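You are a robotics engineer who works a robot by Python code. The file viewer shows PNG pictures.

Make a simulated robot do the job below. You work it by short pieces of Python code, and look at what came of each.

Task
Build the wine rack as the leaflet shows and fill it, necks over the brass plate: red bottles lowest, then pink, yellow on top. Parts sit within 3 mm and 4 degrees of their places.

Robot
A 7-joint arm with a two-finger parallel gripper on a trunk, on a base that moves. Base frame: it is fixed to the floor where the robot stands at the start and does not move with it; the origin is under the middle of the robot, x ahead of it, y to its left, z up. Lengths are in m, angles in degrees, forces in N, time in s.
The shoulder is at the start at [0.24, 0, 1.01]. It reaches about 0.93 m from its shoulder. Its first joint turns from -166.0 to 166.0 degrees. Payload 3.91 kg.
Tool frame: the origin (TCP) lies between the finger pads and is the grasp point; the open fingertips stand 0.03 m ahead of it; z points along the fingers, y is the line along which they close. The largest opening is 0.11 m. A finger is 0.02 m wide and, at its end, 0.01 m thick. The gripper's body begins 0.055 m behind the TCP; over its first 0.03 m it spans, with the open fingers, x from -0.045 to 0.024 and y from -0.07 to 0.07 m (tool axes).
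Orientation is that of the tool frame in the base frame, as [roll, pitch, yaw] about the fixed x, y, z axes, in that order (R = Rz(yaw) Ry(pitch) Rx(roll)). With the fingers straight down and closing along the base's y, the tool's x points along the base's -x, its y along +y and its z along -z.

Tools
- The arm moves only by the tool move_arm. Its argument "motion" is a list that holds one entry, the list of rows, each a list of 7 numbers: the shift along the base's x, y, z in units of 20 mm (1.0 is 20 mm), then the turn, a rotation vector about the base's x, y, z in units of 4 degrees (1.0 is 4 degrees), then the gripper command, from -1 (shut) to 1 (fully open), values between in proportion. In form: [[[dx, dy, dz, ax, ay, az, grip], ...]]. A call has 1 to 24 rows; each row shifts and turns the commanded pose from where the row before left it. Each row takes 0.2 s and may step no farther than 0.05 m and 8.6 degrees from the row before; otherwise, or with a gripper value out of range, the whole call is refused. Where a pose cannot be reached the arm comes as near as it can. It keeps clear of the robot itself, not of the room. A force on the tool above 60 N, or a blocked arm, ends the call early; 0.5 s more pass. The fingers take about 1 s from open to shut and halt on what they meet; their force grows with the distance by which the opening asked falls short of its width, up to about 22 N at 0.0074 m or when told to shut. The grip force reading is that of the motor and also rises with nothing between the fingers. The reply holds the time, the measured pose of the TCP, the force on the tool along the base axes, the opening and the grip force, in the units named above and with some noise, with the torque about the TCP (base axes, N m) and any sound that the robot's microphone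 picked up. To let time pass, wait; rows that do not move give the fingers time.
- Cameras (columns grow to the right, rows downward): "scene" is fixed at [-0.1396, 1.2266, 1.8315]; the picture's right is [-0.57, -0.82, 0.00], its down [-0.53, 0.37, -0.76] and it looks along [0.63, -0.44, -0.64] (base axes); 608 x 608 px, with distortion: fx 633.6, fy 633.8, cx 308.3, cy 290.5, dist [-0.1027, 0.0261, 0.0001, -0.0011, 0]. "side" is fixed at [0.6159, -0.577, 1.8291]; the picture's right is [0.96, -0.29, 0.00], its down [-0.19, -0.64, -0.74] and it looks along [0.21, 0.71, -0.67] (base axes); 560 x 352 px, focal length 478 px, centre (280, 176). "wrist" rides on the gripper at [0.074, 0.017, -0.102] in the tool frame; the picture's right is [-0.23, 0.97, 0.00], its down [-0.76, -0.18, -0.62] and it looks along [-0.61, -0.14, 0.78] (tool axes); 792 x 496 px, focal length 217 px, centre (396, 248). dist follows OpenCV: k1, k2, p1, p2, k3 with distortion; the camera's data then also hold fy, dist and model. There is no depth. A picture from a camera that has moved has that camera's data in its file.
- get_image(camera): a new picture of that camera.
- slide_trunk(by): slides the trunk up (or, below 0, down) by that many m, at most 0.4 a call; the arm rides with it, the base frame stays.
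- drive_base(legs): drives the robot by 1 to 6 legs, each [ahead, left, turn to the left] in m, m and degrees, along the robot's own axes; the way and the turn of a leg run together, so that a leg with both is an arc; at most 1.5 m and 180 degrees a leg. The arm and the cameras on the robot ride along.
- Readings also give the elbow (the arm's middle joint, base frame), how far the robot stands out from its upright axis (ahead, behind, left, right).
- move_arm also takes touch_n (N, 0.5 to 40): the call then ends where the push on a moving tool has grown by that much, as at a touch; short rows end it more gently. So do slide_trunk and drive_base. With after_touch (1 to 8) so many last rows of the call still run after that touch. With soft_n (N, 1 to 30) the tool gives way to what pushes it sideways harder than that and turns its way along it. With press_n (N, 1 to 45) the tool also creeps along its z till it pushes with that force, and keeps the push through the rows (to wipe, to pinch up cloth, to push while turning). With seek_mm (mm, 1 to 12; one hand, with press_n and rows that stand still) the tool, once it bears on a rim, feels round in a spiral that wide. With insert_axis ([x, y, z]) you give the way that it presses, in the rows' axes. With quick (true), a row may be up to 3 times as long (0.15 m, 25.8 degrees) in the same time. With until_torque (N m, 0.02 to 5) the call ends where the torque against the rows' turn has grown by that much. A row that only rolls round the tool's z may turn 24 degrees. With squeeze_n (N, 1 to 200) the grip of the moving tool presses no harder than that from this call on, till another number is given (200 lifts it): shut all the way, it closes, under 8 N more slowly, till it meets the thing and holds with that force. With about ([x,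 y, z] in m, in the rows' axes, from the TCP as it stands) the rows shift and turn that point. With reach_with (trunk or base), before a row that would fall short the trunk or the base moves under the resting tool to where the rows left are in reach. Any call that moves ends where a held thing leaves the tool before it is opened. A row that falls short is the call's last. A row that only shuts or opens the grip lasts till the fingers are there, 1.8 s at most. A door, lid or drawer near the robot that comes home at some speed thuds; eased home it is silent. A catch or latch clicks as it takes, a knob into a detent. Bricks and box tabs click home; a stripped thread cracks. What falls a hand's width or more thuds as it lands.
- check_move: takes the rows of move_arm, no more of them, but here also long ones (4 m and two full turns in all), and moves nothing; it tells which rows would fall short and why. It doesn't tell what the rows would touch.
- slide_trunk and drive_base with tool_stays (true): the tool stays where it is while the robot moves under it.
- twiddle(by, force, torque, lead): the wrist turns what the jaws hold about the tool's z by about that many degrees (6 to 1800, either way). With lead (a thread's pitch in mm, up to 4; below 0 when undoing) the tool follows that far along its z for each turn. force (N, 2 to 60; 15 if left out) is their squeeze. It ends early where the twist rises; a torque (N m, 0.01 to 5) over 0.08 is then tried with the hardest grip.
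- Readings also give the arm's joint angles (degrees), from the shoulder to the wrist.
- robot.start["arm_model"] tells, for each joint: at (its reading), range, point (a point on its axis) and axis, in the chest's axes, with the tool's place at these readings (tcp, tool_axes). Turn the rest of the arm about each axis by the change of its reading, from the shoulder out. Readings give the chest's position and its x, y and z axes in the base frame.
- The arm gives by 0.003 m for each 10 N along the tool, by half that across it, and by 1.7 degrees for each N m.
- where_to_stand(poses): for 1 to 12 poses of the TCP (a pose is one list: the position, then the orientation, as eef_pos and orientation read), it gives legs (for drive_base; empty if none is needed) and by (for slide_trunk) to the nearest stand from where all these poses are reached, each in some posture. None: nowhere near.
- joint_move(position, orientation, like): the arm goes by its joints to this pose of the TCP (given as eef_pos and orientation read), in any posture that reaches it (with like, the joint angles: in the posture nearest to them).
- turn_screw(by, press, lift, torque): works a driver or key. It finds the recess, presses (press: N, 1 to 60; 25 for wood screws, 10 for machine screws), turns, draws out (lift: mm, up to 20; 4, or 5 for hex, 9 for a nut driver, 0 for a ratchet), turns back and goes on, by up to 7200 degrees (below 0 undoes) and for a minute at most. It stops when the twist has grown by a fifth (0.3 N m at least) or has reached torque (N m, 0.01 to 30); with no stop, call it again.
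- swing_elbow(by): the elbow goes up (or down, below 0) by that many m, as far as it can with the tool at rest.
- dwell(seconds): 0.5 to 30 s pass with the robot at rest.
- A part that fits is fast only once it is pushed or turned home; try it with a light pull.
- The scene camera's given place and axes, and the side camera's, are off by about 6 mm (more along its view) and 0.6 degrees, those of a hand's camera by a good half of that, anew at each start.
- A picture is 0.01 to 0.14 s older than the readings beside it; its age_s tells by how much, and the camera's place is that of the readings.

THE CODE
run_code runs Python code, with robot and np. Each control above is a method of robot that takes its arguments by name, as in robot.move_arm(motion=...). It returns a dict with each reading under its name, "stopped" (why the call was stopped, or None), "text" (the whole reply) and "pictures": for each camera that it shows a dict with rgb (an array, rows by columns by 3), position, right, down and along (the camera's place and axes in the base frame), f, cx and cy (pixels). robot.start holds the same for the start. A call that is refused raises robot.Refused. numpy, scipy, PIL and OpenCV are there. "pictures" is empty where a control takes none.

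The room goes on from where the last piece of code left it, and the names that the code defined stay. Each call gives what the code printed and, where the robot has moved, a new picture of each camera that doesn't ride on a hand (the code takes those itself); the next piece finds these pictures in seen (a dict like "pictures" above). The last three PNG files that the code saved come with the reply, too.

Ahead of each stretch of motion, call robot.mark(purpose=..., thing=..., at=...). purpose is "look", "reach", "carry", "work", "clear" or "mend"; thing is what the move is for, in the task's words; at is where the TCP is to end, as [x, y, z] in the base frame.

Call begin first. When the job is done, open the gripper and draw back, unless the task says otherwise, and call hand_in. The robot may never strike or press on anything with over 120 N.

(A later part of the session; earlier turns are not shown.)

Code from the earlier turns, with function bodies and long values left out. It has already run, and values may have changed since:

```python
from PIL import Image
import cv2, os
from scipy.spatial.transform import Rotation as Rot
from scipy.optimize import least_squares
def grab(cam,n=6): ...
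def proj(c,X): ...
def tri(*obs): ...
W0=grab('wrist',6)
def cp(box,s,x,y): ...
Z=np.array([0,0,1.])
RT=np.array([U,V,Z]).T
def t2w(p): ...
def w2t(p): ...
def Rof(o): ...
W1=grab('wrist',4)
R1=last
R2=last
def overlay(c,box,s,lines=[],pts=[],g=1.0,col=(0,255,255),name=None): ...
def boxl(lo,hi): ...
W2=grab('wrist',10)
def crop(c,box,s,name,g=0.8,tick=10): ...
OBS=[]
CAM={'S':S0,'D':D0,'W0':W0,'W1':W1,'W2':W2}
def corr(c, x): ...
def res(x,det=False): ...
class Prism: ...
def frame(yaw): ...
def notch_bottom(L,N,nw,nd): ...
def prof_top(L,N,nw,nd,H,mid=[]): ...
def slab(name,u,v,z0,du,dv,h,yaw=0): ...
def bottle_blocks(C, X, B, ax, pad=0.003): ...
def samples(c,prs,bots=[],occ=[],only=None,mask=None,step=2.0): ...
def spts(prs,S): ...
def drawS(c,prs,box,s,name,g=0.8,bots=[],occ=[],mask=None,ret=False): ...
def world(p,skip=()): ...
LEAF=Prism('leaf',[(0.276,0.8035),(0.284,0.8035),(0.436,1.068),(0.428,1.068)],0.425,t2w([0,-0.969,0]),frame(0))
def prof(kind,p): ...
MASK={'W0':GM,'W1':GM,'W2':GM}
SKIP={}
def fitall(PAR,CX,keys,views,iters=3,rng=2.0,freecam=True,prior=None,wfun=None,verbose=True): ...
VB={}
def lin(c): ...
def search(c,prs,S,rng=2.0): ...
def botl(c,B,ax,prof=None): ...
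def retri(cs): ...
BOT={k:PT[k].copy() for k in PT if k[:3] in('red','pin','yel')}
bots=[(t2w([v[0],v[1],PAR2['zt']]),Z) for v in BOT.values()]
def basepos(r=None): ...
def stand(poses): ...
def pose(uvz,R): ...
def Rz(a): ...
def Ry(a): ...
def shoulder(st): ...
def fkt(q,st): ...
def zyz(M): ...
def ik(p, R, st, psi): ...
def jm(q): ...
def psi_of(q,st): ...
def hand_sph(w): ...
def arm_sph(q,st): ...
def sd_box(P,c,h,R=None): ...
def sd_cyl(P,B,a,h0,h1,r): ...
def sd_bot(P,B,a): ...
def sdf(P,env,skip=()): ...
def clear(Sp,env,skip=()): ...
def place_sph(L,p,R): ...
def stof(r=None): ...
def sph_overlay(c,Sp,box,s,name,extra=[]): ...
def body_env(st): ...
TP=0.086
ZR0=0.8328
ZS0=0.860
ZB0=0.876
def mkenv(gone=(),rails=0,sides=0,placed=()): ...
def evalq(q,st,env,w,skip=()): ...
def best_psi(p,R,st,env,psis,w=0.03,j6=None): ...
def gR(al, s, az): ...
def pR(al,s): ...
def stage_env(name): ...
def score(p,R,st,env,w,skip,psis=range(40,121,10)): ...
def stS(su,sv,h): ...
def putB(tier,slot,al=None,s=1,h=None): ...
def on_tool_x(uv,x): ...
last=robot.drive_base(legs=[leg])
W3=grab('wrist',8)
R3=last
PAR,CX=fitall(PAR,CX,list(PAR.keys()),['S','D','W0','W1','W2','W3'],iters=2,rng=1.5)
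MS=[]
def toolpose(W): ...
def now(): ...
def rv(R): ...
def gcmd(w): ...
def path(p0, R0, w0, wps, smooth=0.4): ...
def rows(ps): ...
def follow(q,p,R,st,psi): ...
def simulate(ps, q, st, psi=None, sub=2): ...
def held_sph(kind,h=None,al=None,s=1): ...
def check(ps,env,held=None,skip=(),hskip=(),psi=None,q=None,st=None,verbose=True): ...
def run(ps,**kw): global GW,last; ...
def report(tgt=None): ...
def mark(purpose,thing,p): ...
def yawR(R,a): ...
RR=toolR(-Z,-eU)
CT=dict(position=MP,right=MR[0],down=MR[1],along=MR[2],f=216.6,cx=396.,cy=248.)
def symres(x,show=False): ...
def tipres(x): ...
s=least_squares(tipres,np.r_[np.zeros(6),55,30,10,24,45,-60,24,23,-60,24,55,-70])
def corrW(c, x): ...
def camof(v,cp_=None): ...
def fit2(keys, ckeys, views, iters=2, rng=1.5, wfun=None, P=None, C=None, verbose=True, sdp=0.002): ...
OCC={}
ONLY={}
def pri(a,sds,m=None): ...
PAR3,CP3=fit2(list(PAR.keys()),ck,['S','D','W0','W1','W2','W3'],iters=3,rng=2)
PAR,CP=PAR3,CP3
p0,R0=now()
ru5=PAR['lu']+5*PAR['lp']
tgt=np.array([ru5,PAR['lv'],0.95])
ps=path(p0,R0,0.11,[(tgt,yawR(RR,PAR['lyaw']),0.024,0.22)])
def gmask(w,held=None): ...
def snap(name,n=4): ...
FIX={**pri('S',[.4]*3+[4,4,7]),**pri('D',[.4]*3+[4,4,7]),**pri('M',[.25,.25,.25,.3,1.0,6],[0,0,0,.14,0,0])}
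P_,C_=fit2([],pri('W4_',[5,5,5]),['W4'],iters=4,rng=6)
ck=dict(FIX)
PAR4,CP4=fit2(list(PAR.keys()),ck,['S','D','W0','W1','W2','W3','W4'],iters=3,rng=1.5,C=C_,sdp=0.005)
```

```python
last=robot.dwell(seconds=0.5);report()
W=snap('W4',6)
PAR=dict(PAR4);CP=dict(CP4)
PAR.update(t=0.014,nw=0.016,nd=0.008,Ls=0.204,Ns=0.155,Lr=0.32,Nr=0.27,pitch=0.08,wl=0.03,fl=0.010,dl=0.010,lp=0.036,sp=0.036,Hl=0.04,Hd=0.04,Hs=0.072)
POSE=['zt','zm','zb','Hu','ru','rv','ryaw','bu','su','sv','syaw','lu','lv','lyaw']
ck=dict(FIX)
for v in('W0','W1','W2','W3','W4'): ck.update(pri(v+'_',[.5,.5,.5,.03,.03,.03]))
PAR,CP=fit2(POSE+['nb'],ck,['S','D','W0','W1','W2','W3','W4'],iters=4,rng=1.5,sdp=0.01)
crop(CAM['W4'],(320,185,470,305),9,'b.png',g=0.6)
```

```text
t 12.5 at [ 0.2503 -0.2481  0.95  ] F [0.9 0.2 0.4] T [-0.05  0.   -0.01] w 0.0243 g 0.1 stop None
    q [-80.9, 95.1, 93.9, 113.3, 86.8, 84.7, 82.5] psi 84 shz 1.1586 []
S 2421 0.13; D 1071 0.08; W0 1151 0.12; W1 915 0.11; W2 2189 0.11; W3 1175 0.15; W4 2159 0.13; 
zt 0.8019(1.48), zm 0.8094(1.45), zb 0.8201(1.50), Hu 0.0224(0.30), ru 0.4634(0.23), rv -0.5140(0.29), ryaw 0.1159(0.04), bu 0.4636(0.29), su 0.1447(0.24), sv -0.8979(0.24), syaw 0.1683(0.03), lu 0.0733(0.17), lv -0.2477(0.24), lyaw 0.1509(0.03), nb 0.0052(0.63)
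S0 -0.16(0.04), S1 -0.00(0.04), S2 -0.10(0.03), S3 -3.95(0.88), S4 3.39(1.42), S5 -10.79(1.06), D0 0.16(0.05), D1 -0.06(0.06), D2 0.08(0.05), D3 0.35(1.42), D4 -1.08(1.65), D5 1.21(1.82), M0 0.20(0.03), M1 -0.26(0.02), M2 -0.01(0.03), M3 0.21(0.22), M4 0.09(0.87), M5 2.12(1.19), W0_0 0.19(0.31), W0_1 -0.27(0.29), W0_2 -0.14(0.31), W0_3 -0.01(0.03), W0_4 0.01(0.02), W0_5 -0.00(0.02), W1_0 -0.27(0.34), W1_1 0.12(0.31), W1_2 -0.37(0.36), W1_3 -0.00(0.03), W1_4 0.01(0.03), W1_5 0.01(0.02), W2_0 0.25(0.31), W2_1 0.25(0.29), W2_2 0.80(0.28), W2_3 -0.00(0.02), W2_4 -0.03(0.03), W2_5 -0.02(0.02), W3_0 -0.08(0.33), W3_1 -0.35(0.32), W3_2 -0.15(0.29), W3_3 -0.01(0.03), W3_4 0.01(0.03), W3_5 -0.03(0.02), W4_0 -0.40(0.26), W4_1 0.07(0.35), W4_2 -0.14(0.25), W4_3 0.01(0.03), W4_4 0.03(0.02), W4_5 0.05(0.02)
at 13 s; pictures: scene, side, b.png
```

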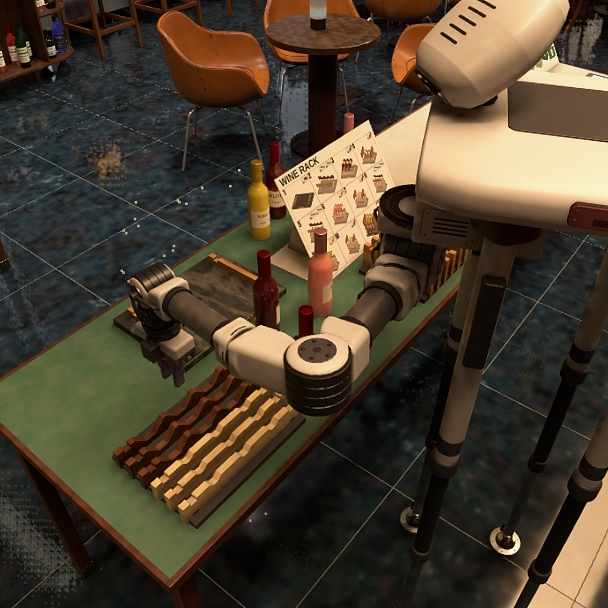

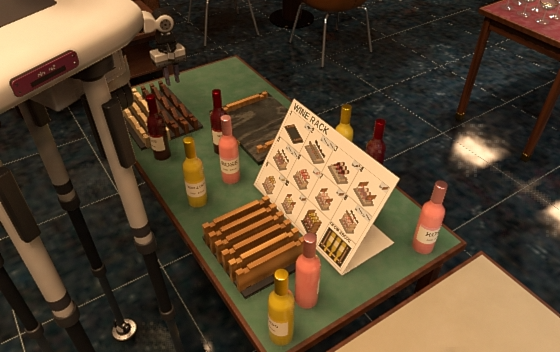

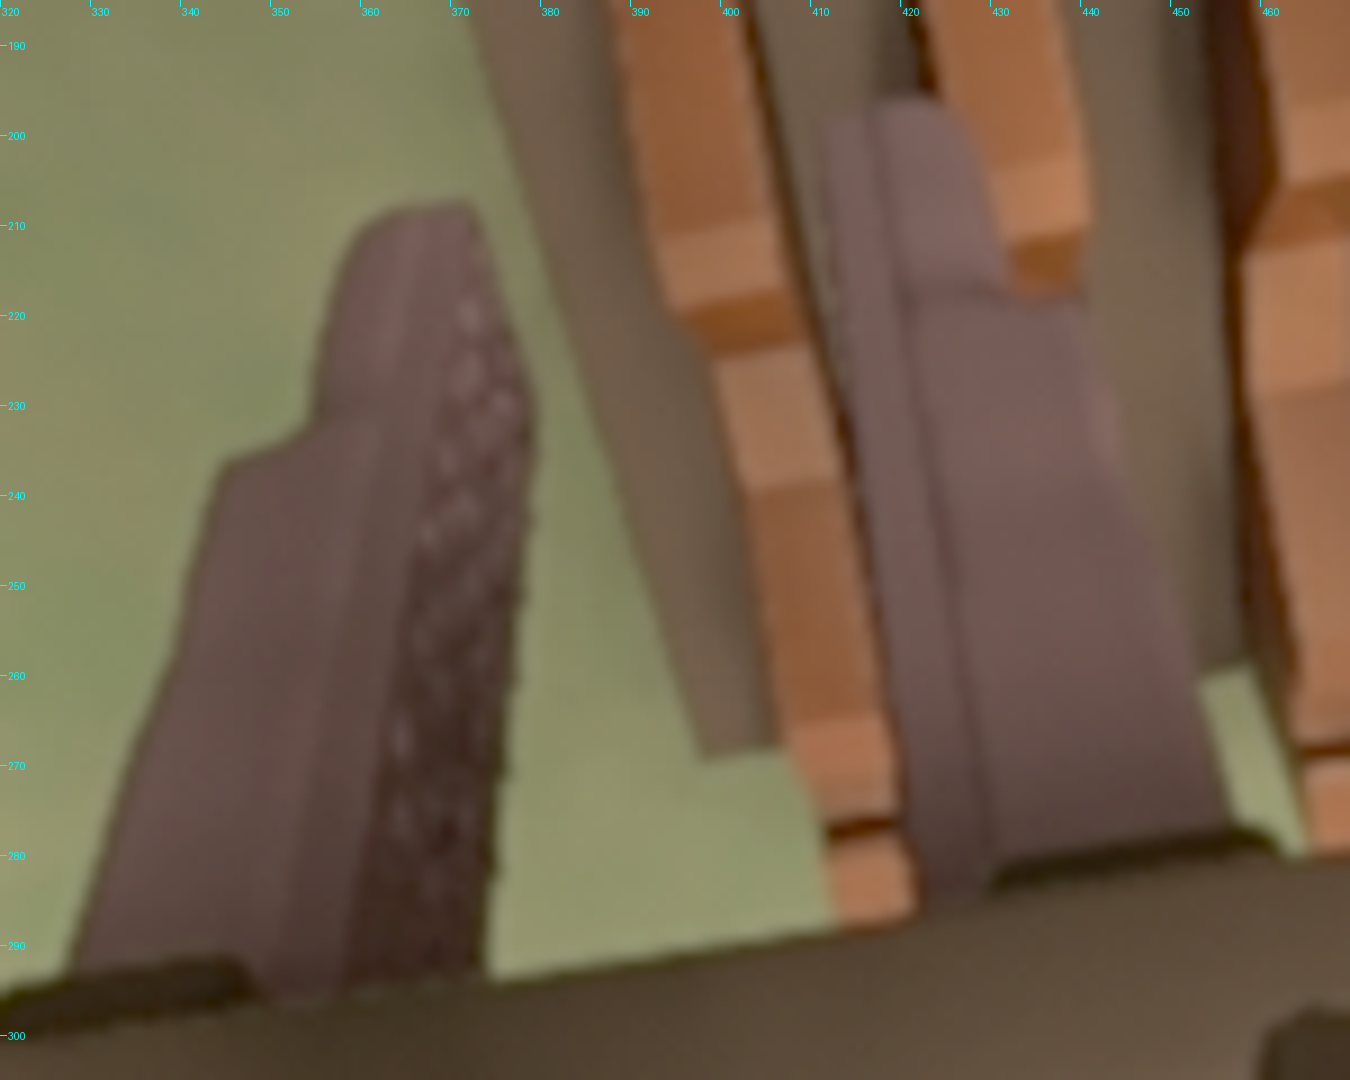

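```python
SYM2=[(cp((320,185),9,470,200),cp((320,185),9,822,120))]
def tipres2(x):
    r=list(tipres(x[:18])[:20]);c=corr(CT,x[:6]);w,zt,hw=x[6:9]*1e-3;w2=w-(0.1098-0.0243)/2
    a,b=SYM2[0];r+=list((proj(c,[hw,-w2,zt])[0]-a)/0.3)+list((proj(c,[hw,w2,zt])[0]-b)/0.3)+list((proj(c,[-hw,-w2,zt])[0]-cp((320,185),9,538,405))/0.5)
    return np.r_[r,(x[:3]-[0.20,-0.26,-0.01])/0.03,x[3:6]/4,(x[7]-30)/1,(x[8]-10)/0.5,(x[9]-x[12])/0.1,(x[11]-x[14])/0.1,(x[9]-24)/1]
s=least_squares(tipres2,s.x)
print(s.x,np.round(s.fun,1),np.sqrt(np.diag(np.linalg.inv(s.jac.T@s.jac))),sep='\n')
```

```text
[  0.1989  -0.2735  -0.004    0.1206  -0.7509   2.2837  56.033   29.8592   9.6227  23.6268  45.963  -64.8633  23.651   25.1922 -64.8409  23.1751  55.1898
 -75.0262]
[ 0.2  0.6 -0.  -0.6  0.5  2.5 -0.7 -2.4 -0.1  0.5 -0.2 -0.6  0.2  0.4  0.1 -0.1 -0.2 -1.4  0.1  1.1 -0.3 -1.   0.4  0.8  0.4  0.7 -0.  -0.4  0.2  0.  -0.2
  0.6 -0.1 -0.8 -0.2 -0.2 -0.4]
[0.0297 0.0286 0.024  0.1097 0.6194 0.9334 0.1725 0.9706 0.0989 0.3133 0.3009 1.0522 0.3154 0.1738 1.0524 0.3261 0.3612 1.056 ]
at 13 s; pictures: none, as the robot has not moved
```

```python
FIX={**pri('S',[.4]*3+[4,4,7]),**pri('D',[.4]*3+[4,4,7]),**pri('M',[.25,.25,.25,.11,0.6,0.9],[0,0,0,.12,-0.75,2.3])}
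ck=dict(FIX)
for v in('W0','W1','W2','W3','W4'): ck.update(pri(v+'_',[.4,.4,.4,.03,.03,.03]))
PAR,CP=fit2(POSE+['nb'],ck,['S','D','W0','W1','W2','W3','W4'],iters=3,rng=1.5,sdp=0.01)
def rebot():
    global BOT,bots
    for k in BOT: BOT[k]=w2t(tri(*[(camof(c),uv) for n,c,uv in OBS if n==k])[0])
    bots=[(t2w([v[0],v[1],PAR['zt']]),Z) for v in BOT.values()]
rebot();print(BOT)
def gpath(p0,R0,wps,w,smooth=0.4):
    ps=path(p0,R0,w,[(a[0],a[1],None)+tuple(a[2:]) for a in wps],smooth);return ps
def grip(w,n=1,**kw):
    return [[0,0,0,0,0,0,gcmd(w)]]*n
p0,R0=now()
g=np.array([PAR['lu']+5*PAR['lp'],PAR['lv']+5*PAR['lp']*np.radians(PAR['lyaw']),PAR['zm']+0.0035+0.03]);Rg=yawR(RR,PAR['lyaw'])
ps=gpath(p0,R0,[(g+[0,0,0.05],Rg,0.12),(g,Rg,0.06)],0.024)
check(ps,mkenv(),skip=['rail5'])
mark('reach','dark rail',g)
run(ps)
W=snap('W5')
P_,C_=fit2([],pri('W5_',[3,3,3,.1,.1,.1]),['W5'],iters=3,rng=3)
drawS(camof('W5'),world(PAR),(0,0,792,330),1.9,'a.png',bots=bots,occ=[LEAF],mask=MASK['W5'])
```

```text
S 2420 0.13; D 1069 0.08; W0 1149 0.13; W1 913 0.11; W2 2187 0.11; W3 1176 0.15; W4 2159 0.13; 
zt 0.8010(0.82), zm 0.8086(0.76), zb 0.8193(0.83), Hu 0.0224(0.30), ru 0.4634(0.22), rv -0.5141(0.26), ryaw 0.1124(0.04), bu 0.4635(0.29), su 0.1447(0.23), sv -0.8979(0.20), syaw 0.1607(0.03), lu 0.0734(0.16), lv -0.2478(0.21), lyaw 0.1459(0.03), nb 0.0052(0.63)
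S0 -0.16(0.04), S1 -0.00(0.03), S2 -0.10(0.03), S3 -3.84(0.87), S4 3.98(1.13), S5 -10.17(0.73), D0 0.16(0.05), D1 -0.07(0.06), D2 0.08(0.05), D3 0.13(1.40), D4 -0.61(1.45), D5 1.53(1.70), M0 0.21(0.03), M1 -0.26(0.02), M2 -0.02(0.02), M3 0.15(0.10), M4 -0.50(0.47), M5 2.68(0.62), W0_0 0.20(0.27), W0_1 -0.23(0.24), W0_2 -0.12(0.27), W0_3 -0.01(0.02), W0_4 0.01(0.02), W0_5 -0.01(0.02), W1_0 -0.22(0.29), W1_1 0.13(0.27), W1_2 -0.30(0.31), W1_3 -0.00(0.02), W1_4 0.02(0.02), W1_5 0.01(0.02), W2_0 0.29(0.26), W2_1 0.23(0.25), W2_2 0.72(0.24), W2_3 -0.00(0.02), W2_4 -0.03(0.03), W2_5 -0.02(0.02), W3_0 -0.04(0.28), W3_1 -0.30(0.28), W3_2 -0.14(0.25), W3_3 -0.01(0.02), W3_4 0.01(0.03), W3_5 -0.02(0.02), W4_0 -0.43(0.19), W4_1 0.08(0.29), W4_2 -0.15(0.21), W4_3 0.01(0.03), W4_4 0.03(0.02), W4_5 0.05(0.02)
{'pinkA': array([ 0.2346, -0.6917,  1.0331]), 'pinkB': array([ 0.1742, -1.1882,  1.0332]), 'pinkC': array([ 0.5408, -1.2256,  1.0333]), 'redA': array([ 0.2785, -0.5508,  1.0333]), 'redB': array([ 0.0982, -0.4676,  1.0314]), 'redC': array([ 0.5949, -0.9468,  1.0343]), 'yelA': array([ 0.1009, -0.7272,  1.0345]), 'yelB': array([ 0.0683, -1.234 ,  1.0331]), 'yelC': array([ 0.5608, -0.8369,  1.0338])}
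9 rows {'arm': (0.1369, 'redB', 9.0), 'hand': (0.0431, 'rail4', 9.0), 'fing': (0.0005, 'rail4', 8.0), 'self': (0.1021, 'torso', 0.0), 'joint': (28.9, 2.0, 0.0), 'ok': True, 'step': np.float64(2.2)} end [-79.  87. 105. 110.  98.  77.  82.] psi 84
t 14.6 at [ 0.2546 -0.2474  0.8421] err mm [1.2 0.  0. ] deg [-0.09  0.17  0.21] F [-1.  -0.8  2.6] T [ 0.02  0.   -0.01] w 0.0243 g 0.1 stop None
    q [-78.5, 87.7, 105.0, 109.8, 97.3, 76.9, 82.1] psi 83 shz 1.1587 []
W5 1830 0.20; 
W5_0 -0.35(0.05), W5_1 0.39(0.06), W5_2 0.63(0.05), W5_3 -0.00(0.02), W5_4 -0.01(0.02), W5_5 0.01(0.01)
at 15 s; pictures: scene, side, a.png
```

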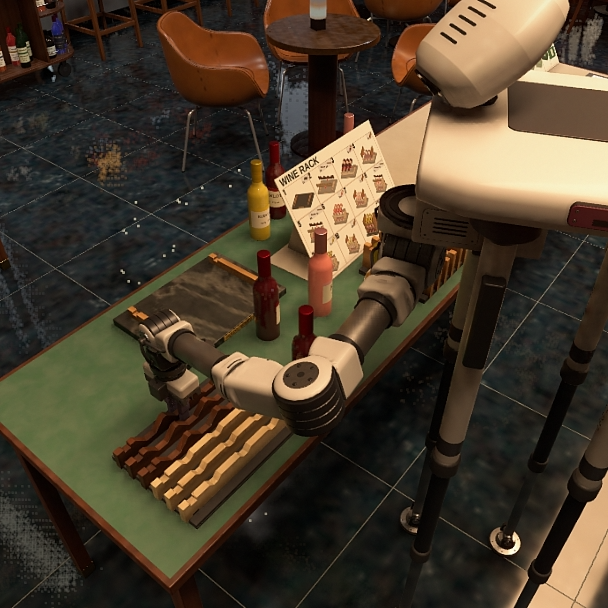

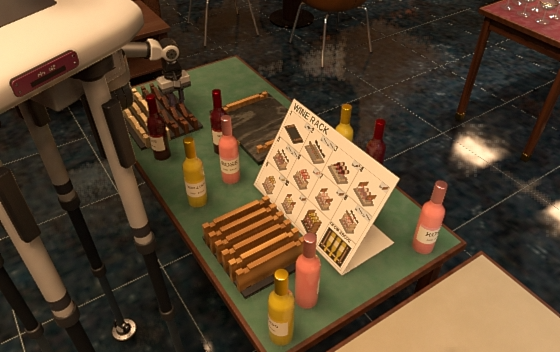

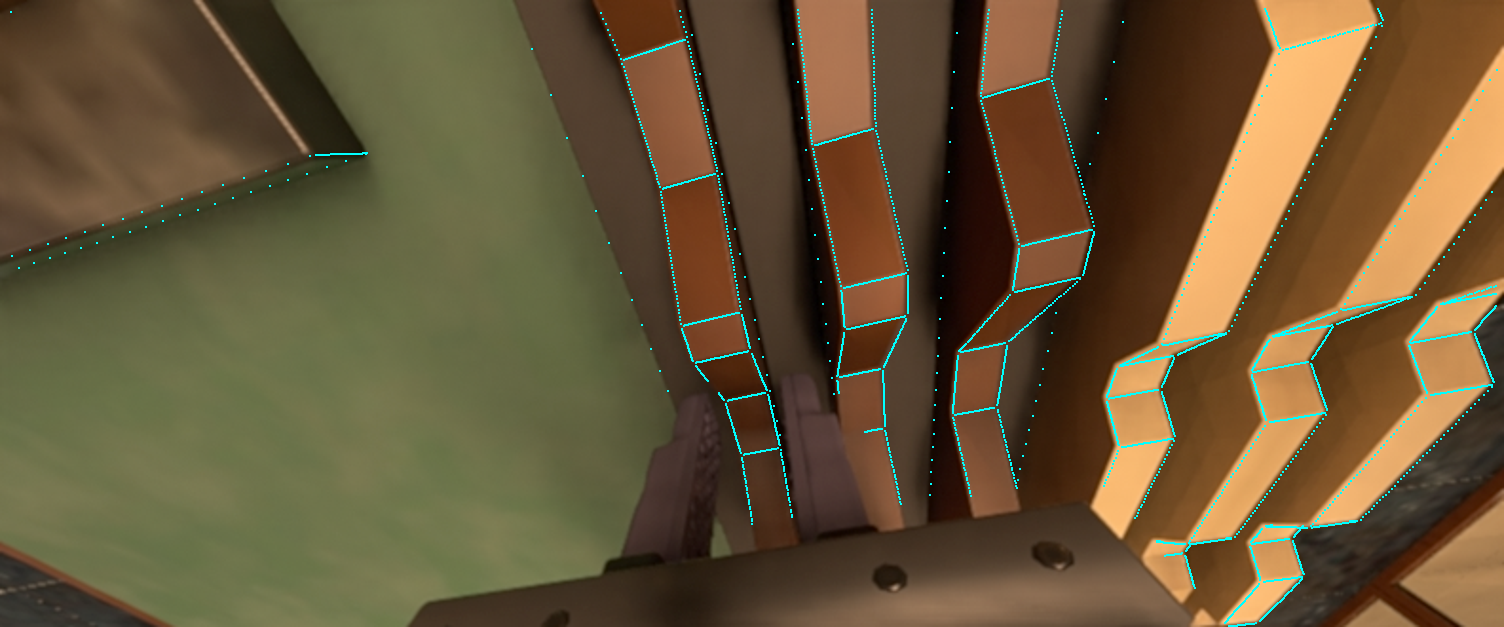

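```python
last=robot.move_arm(motion=[grip(0,1)]);GW=0;p,R=report();print(last['text'])
W=snap('W6')
def part_pose(P,pre,p,R):
    # held part: offset (x,y,z) and turn (deg) in the tool frame; the part's s axis lies along the tool's x
    A=R@Rot.from_rotvec(np.radians([P.get(pre+'xA',0),P.get(pre+'yA',0),P.get(pre+'zA',0)])).as_matrix()@np.diag([1.,-1,-1])
    return p+R@np.array([P[pre+'x'],P[pre+'y'],P[pre+'z']]),A
def fit_held(view,kind,z,others=lambda P:[],P=None,rng=3,keys=('hx','hy','hz','hxA','hyA','hzA')):
    p,R=toolpose(CAM[view]);P=dict(PAR) if P is None else dict(P)
    for k,v in dict(hx=0,hy=0,hz=z,hxA=0,hyA=0,hzA=0).items(): P.setdefault(k,v)
    def wf(P,v):
        O,A=part_pose(P,'h',p,R);return [Prism('held',prof(kind,P),P['t'],t2w(O),RT@A)]
    C={k:v for k,v in CP.items() if not k.startswith(view+'_')}
    P,_=fit2(list(keys),{},[view],iters=4,rng=rng,wfun=wf,P=P,C=C,sdp=0.005)
    return {k:P[k] for k in('hx','hy','hz','hxA','hyA','hzA')},wf(P,view)
HP,pr=fit_held('W6','dark',p[2]-PAR['zm'])
drawS(camof('W6'),pr,(250,0,550,310),4,'a.png',mask=MASK['W6'])
```

```text
t 15.4 at [ 0.2544 -0.2469  0.8441] F [ 0.9 -0.8  2.2] T [ 0.03 -0.03 -0.02] w 0.0133 g 22.4 stop None
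    q [-78.6, 87.7, 105.0, 109.9, 97.4, 76.8, 82.0] psi 83 shz 1.1586 []
time_s: 15.4
eef_pos: [0.6856, 0.9819, 0.8436]
orientation: [180.0, 0.0, -73.0]
contact_force: [1.1, -0.5, 2.2]
mean force: [0.09, 0.06, 2.45]
ft_torque: [0.04, -0.02, -0.02]
gripper_width: 0.0133
grasp_force: 22.4
joint angles: [-78.6, 87.7, 105.0, 109.9, 97.4, 76.8, 82.0]
elbow: [0.3441, 0.8952, 1.1342]
joints allow a turn about the tool's z of: [90.0, -270.0]
trunk travel left (down, up): [-0.674, 0.008]
robot x, y, heading: [0.3114, 0.4074, 41.4]
stands out: [0.719, 0.34, 0.411, 0.34]
chest position: [0.4196, 0.498, 1.1586]
chest axes: [[0.7502, 0.6612, 0.0002], [-0.6612, 0.7502, 0.0001], [-0.0001, -0.0002, 1.0]]
W6 253 0.22; 
hx 0.0004(0.17), hy 0.0000(0.42), hz 0.0350(0.91), hxA 0.0451(0.42), hyA 0.3950(0.55), hzA -0.1455(0.23)
at 15 s; pictures: scene, side, a.png
```

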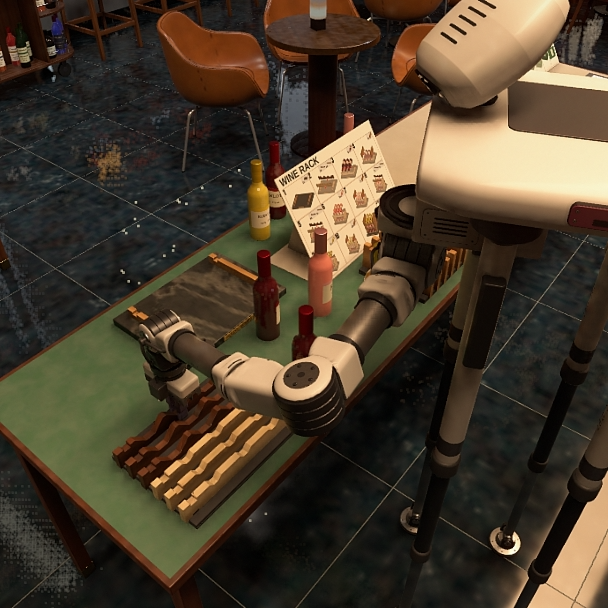

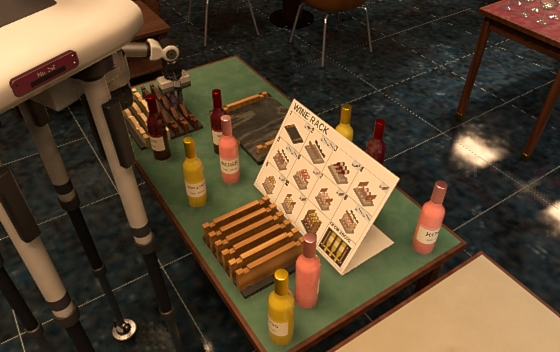

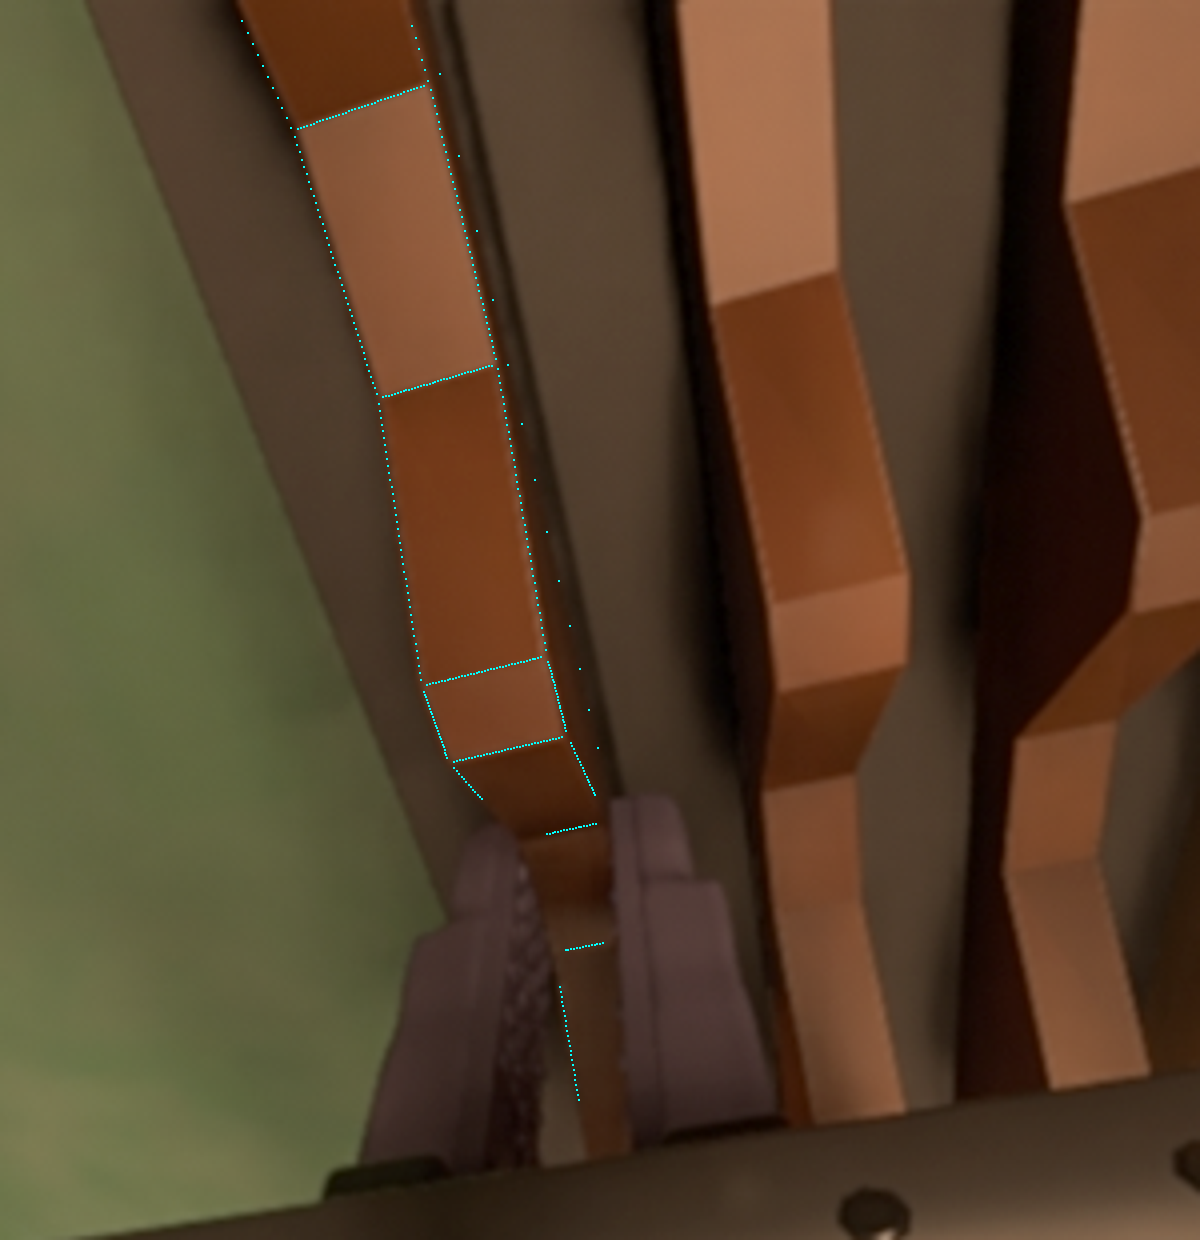

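```python
SKIP['W6']=('rail5',);OCC['W6']=pr
P_,C_=fit2([],pri('W6_',[3,3,3,.1,.1,.1]),['W6'],iters=3,rng=3)
P_,C_=fit2(['Hd','Hl','dd','wd','fd'],{**pri('W6_',[3,3,3,.1,.1,.1]),**pri('W5_',[3,3,3,.1,.1,.1]),**pri('W4_',[3,3,3,.1,.1,.1])},['W4','W5','W6'],iters=3,rng=2,C=C_)
print(now()[0],np.array(MS)*[1000,1000,1000,1,1,1])
im=overlay(CAM['W5'],(330,170,470,300),5,g=0.5);im2=overlay(CAM['W6'],(330,170,470,300),5,g=0.5)
o=Image.new('RGB',(1400,650));o.paste(im,(0,0));o.paste(im2,(700,0));o.save('a.png')
Sx=grab('scene',4);crop(Sx,(140,360,230,440),10,'b.png',g=0.6)
```

```text
W6 1525 0.19; 
W6_0 0.10(0.05), W6_1 -0.27(0.06), W6_2 -1.32(0.07), W6_3 0.01(0.02), W6_4 -0.02(0.03), W6_5 0.06(0.01)
W4 2169 0.13; W5 1829 0.19; W6 1520 0.17; 
Hd 0.0403(0.24), Hl 0.0403(0.23), dd 0.0244(0.12), wd 0.0710(0.08), fd 0.0220(0.05)
W6_0 0.10(0.05), W6_1 -0.31(0.06), W6_2 -0.99(0.24), W6_3 0.01(0.02), W6_4 -0.02(0.03), W6_5 0.05(0.02), W5_0 -0.36(0.05), W5_1 0.36(0.06), W5_2 0.95(0.24), W5_3 0.00(0.02), W5_4 -0.01(0.03), W5_5 -0.00(0.01), W4_0 -0.26(0.14), W4_1 0.07(0.11), W4_2 0.03(0.15), W4_3 0.01(0.03), W4_4 0.08(0.04), W4_5 0.05(0.01)
[ 0.2544 -0.2469  0.8441] [[ 1.2139  0.5612  0.3371 -0.0689 -0.0195 -0.0114]
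 [ 1.2064  0.5819  0.2351 -0.063  -0.0197 -0.0357]
 [ 0.7758 -0.5331 -1.5642 -0.0258 -0.0864  0.0535]
 [ 1.4613 -0.8587  0.4723  0.0266 -0.094  -0.075 ]]
at 15 s; pictures: a.png, b.png
```

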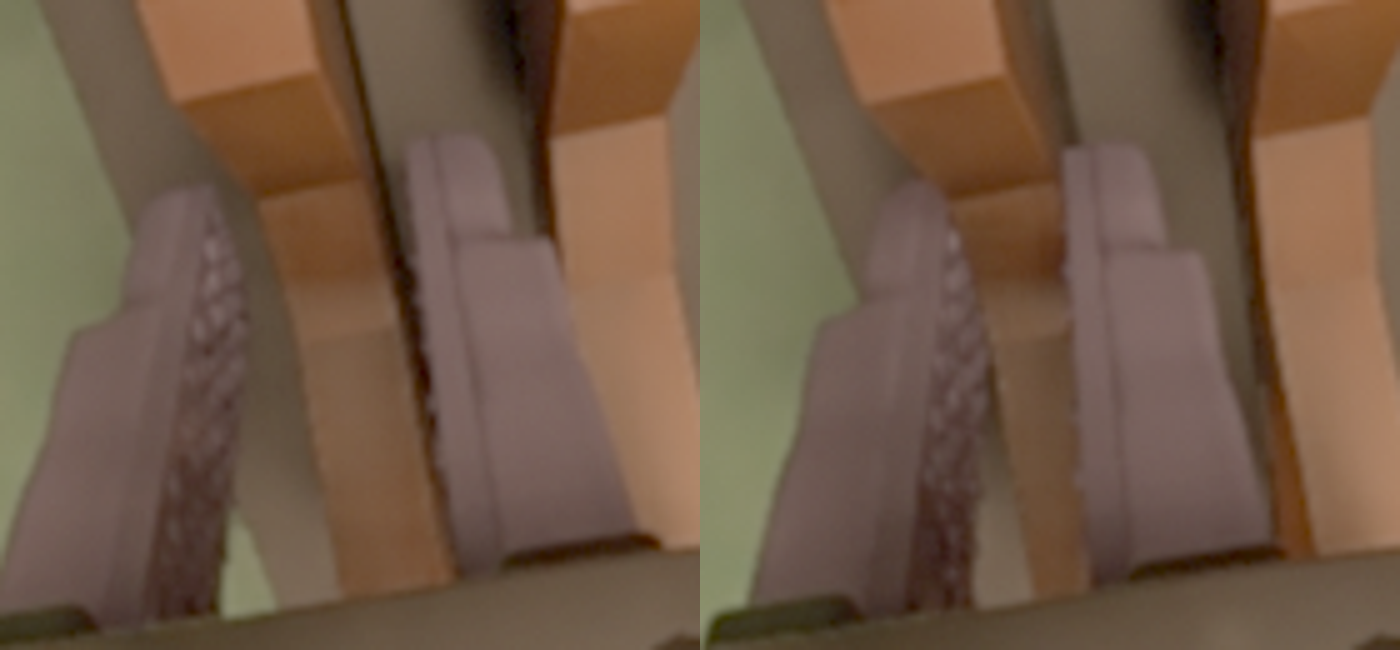

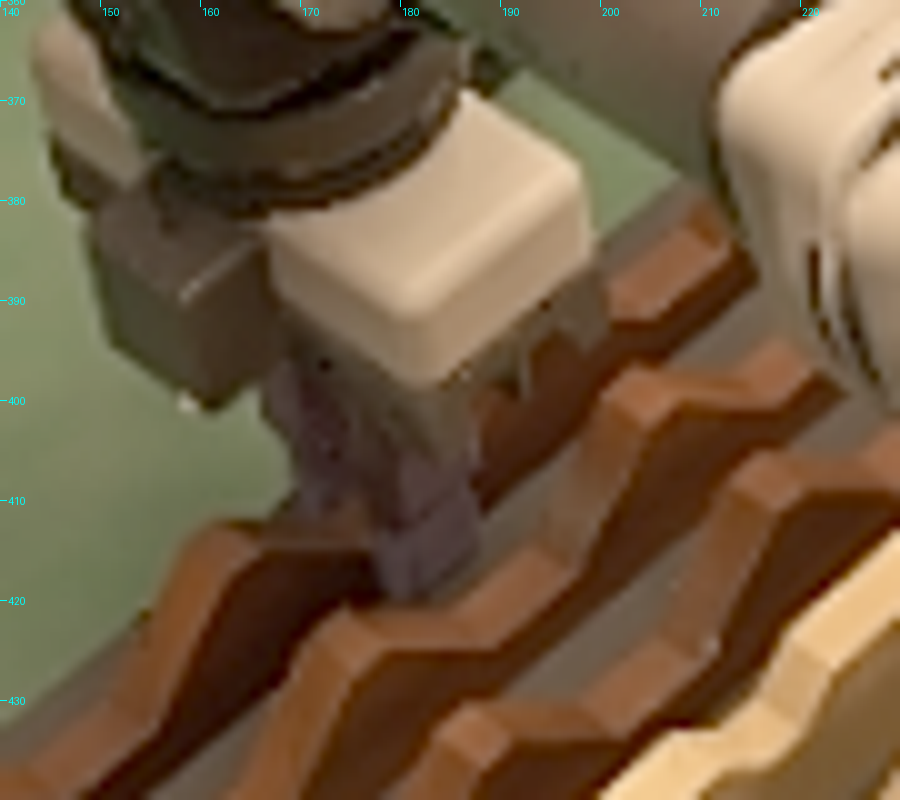

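```python
CP.update({k:v for k,v in C_.items() if k[:3] in('W5_','W6_')})
for k in('W5_2','W6_2'): CP[k]-=0.0003*1000
def truepose(v,C=None):
    C=CP if C is None else C
    return toolpose(corrW(CAM[v],[C.get('%s_%d'%(v,i),0.) for i in range(6)]))
def rackpos(du,dv,z,P=None):
    P=P or PAR;return np.array([P['ru'],P['rv'],0])+Rz(np.radians(P['ryaw']))@[du,dv,z]
def zrail(t,P=None): P=P or PAR;return P['zb']+P['Hu']-P['nd']-P['nb']+t*tierp(P)
def tierp(P): return P['Hs']+P['Hl']-2*(P['nd']+P['nb'])
def zside(t,P=None): P=P or PAR;return zrail(t,P)+P['Hl']-P['nd']-P['nb']
def setz():
    global TP,ZR0,ZS0,ZB0
    TP=tierp(PAR);ZR0=zrail(0);ZS0=zside(0);ZB0=ZR0+0.044;print(TP,ZR0,ZS0,ZB0)
setz()
p0,R0=truepose('W6');print(p0)
hz=p0[2]-PAR['zm']
seat=rackpos(0.0775,0,zrail(0)+hz);Rk=yawR(RR,PAR['ryaw'])
pre=seat+[0,0,0.019]
ps=gpath(p0,R0,[(p0+[0,0,0.03],R0,0.1),(p0+[0.04,-0.01,0.062],R0,0.18),(pre+[0,0,0.025],Rk,0.22),(pre,Rk,0.07)],0.0)
check(ps,mkenv(['rail5']),held=held_sph('rail',hz),hskip=['table'])
mark('carry','dark rail',seat)
run(ps)
W=snap('W7')
drawS(camof('W7'),world(PAR,['rail5']),(0,0,792,496),1.9,'a.png',bots=bots,occ=[LEAF],mask=MASK['W7'])
```

```text
0.0856628843025961 0.8285197663065413 0.8553512084578394 0.8725197663065414
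[ 0.2545 -0.2472  0.8428]
15 rows {'arm': (0.0726, 'redB', 15.0), 'hand': (0.044, 'rail4', 0.0), 'fing': (0.0056, 'rail4', 0.0), 'self': (0.1151, 'legs', 2.0), 'joint': (31.9, 2.0, 5.0), 'held': (0.0025, 'run-1', 15.0), 'heldself': (0.182, '', 10.5), 'ok': True, 'step': np.float64(6.6)} end [-23.  89. 100.  80.  89.  80.  57.] psi 83
t 18.8 at [ 0.5409 -0.5123  0.88  ] err mm [-0.   1.7 -1.7] deg [-0.09 -0.17 -0.17] F [ 0.2 -0.2 -1.2] T [ 0.03 -0.01  0.  ] w 0.0133 g 22.0 stop None
    q [-22.8, 87.5, 97.6, 80.1, 91.2, 81.9, 57.4] psi 86 shz 1.1562 []
at 19 s; pictures: scene, side, a.png
```

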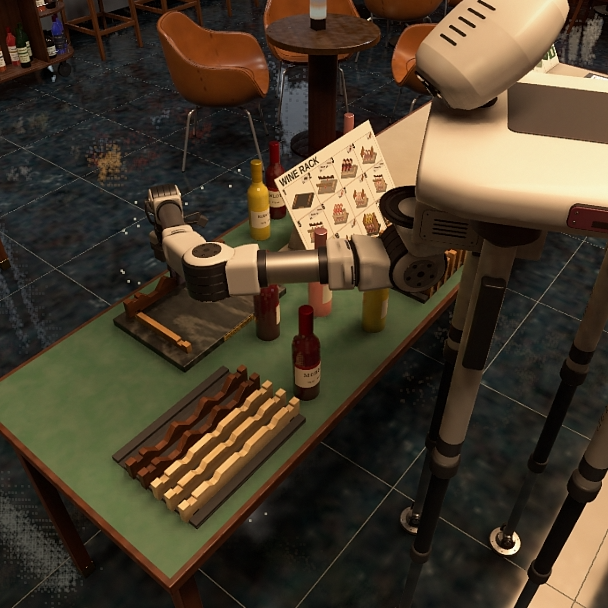

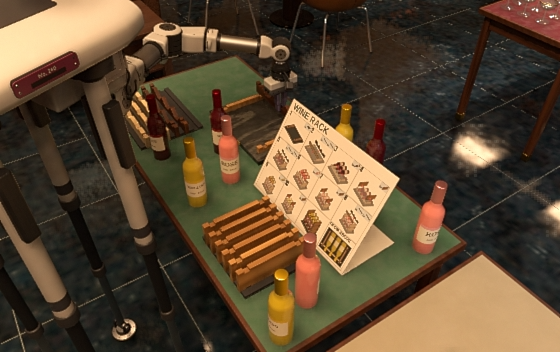

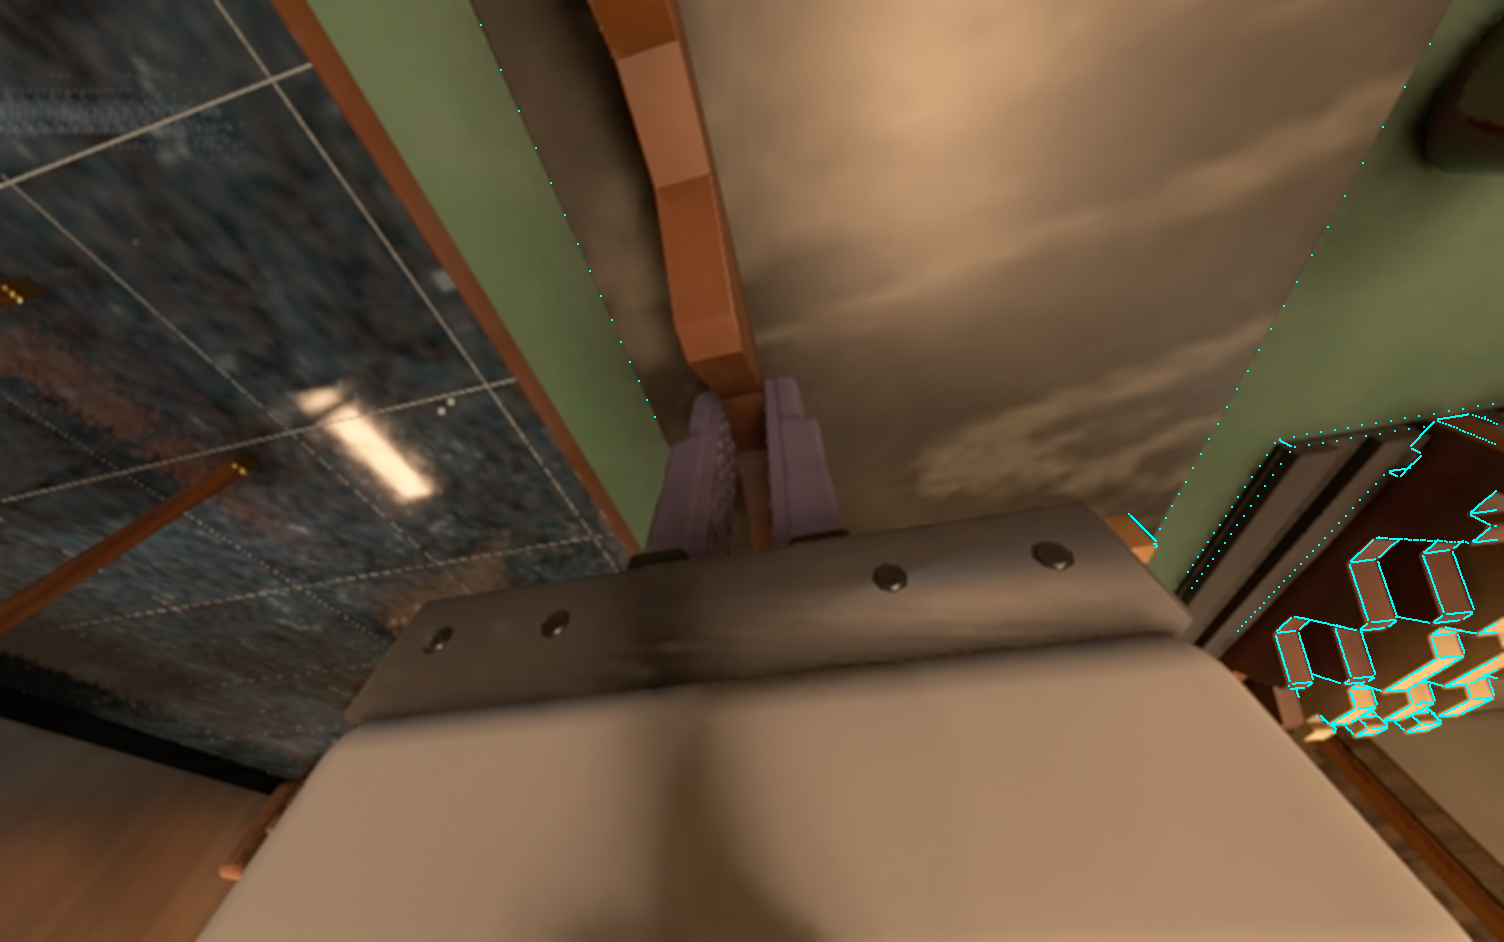

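```python
CAM['S7']=grab('scene',8);CAM['D7']=grab('side',8)
crop(CAM['S7'],(105,255,240,470),5,'a.png',g=0.6)
crop(CAM['W7'],(600,190,792,400),6,'b.png',g=0.55)
crop(CAM['D7'],(200,50,330,170),9,'c.png',g=0.6)
```

```text
at 19 s; pictures: a.png, b.png, c.png
```

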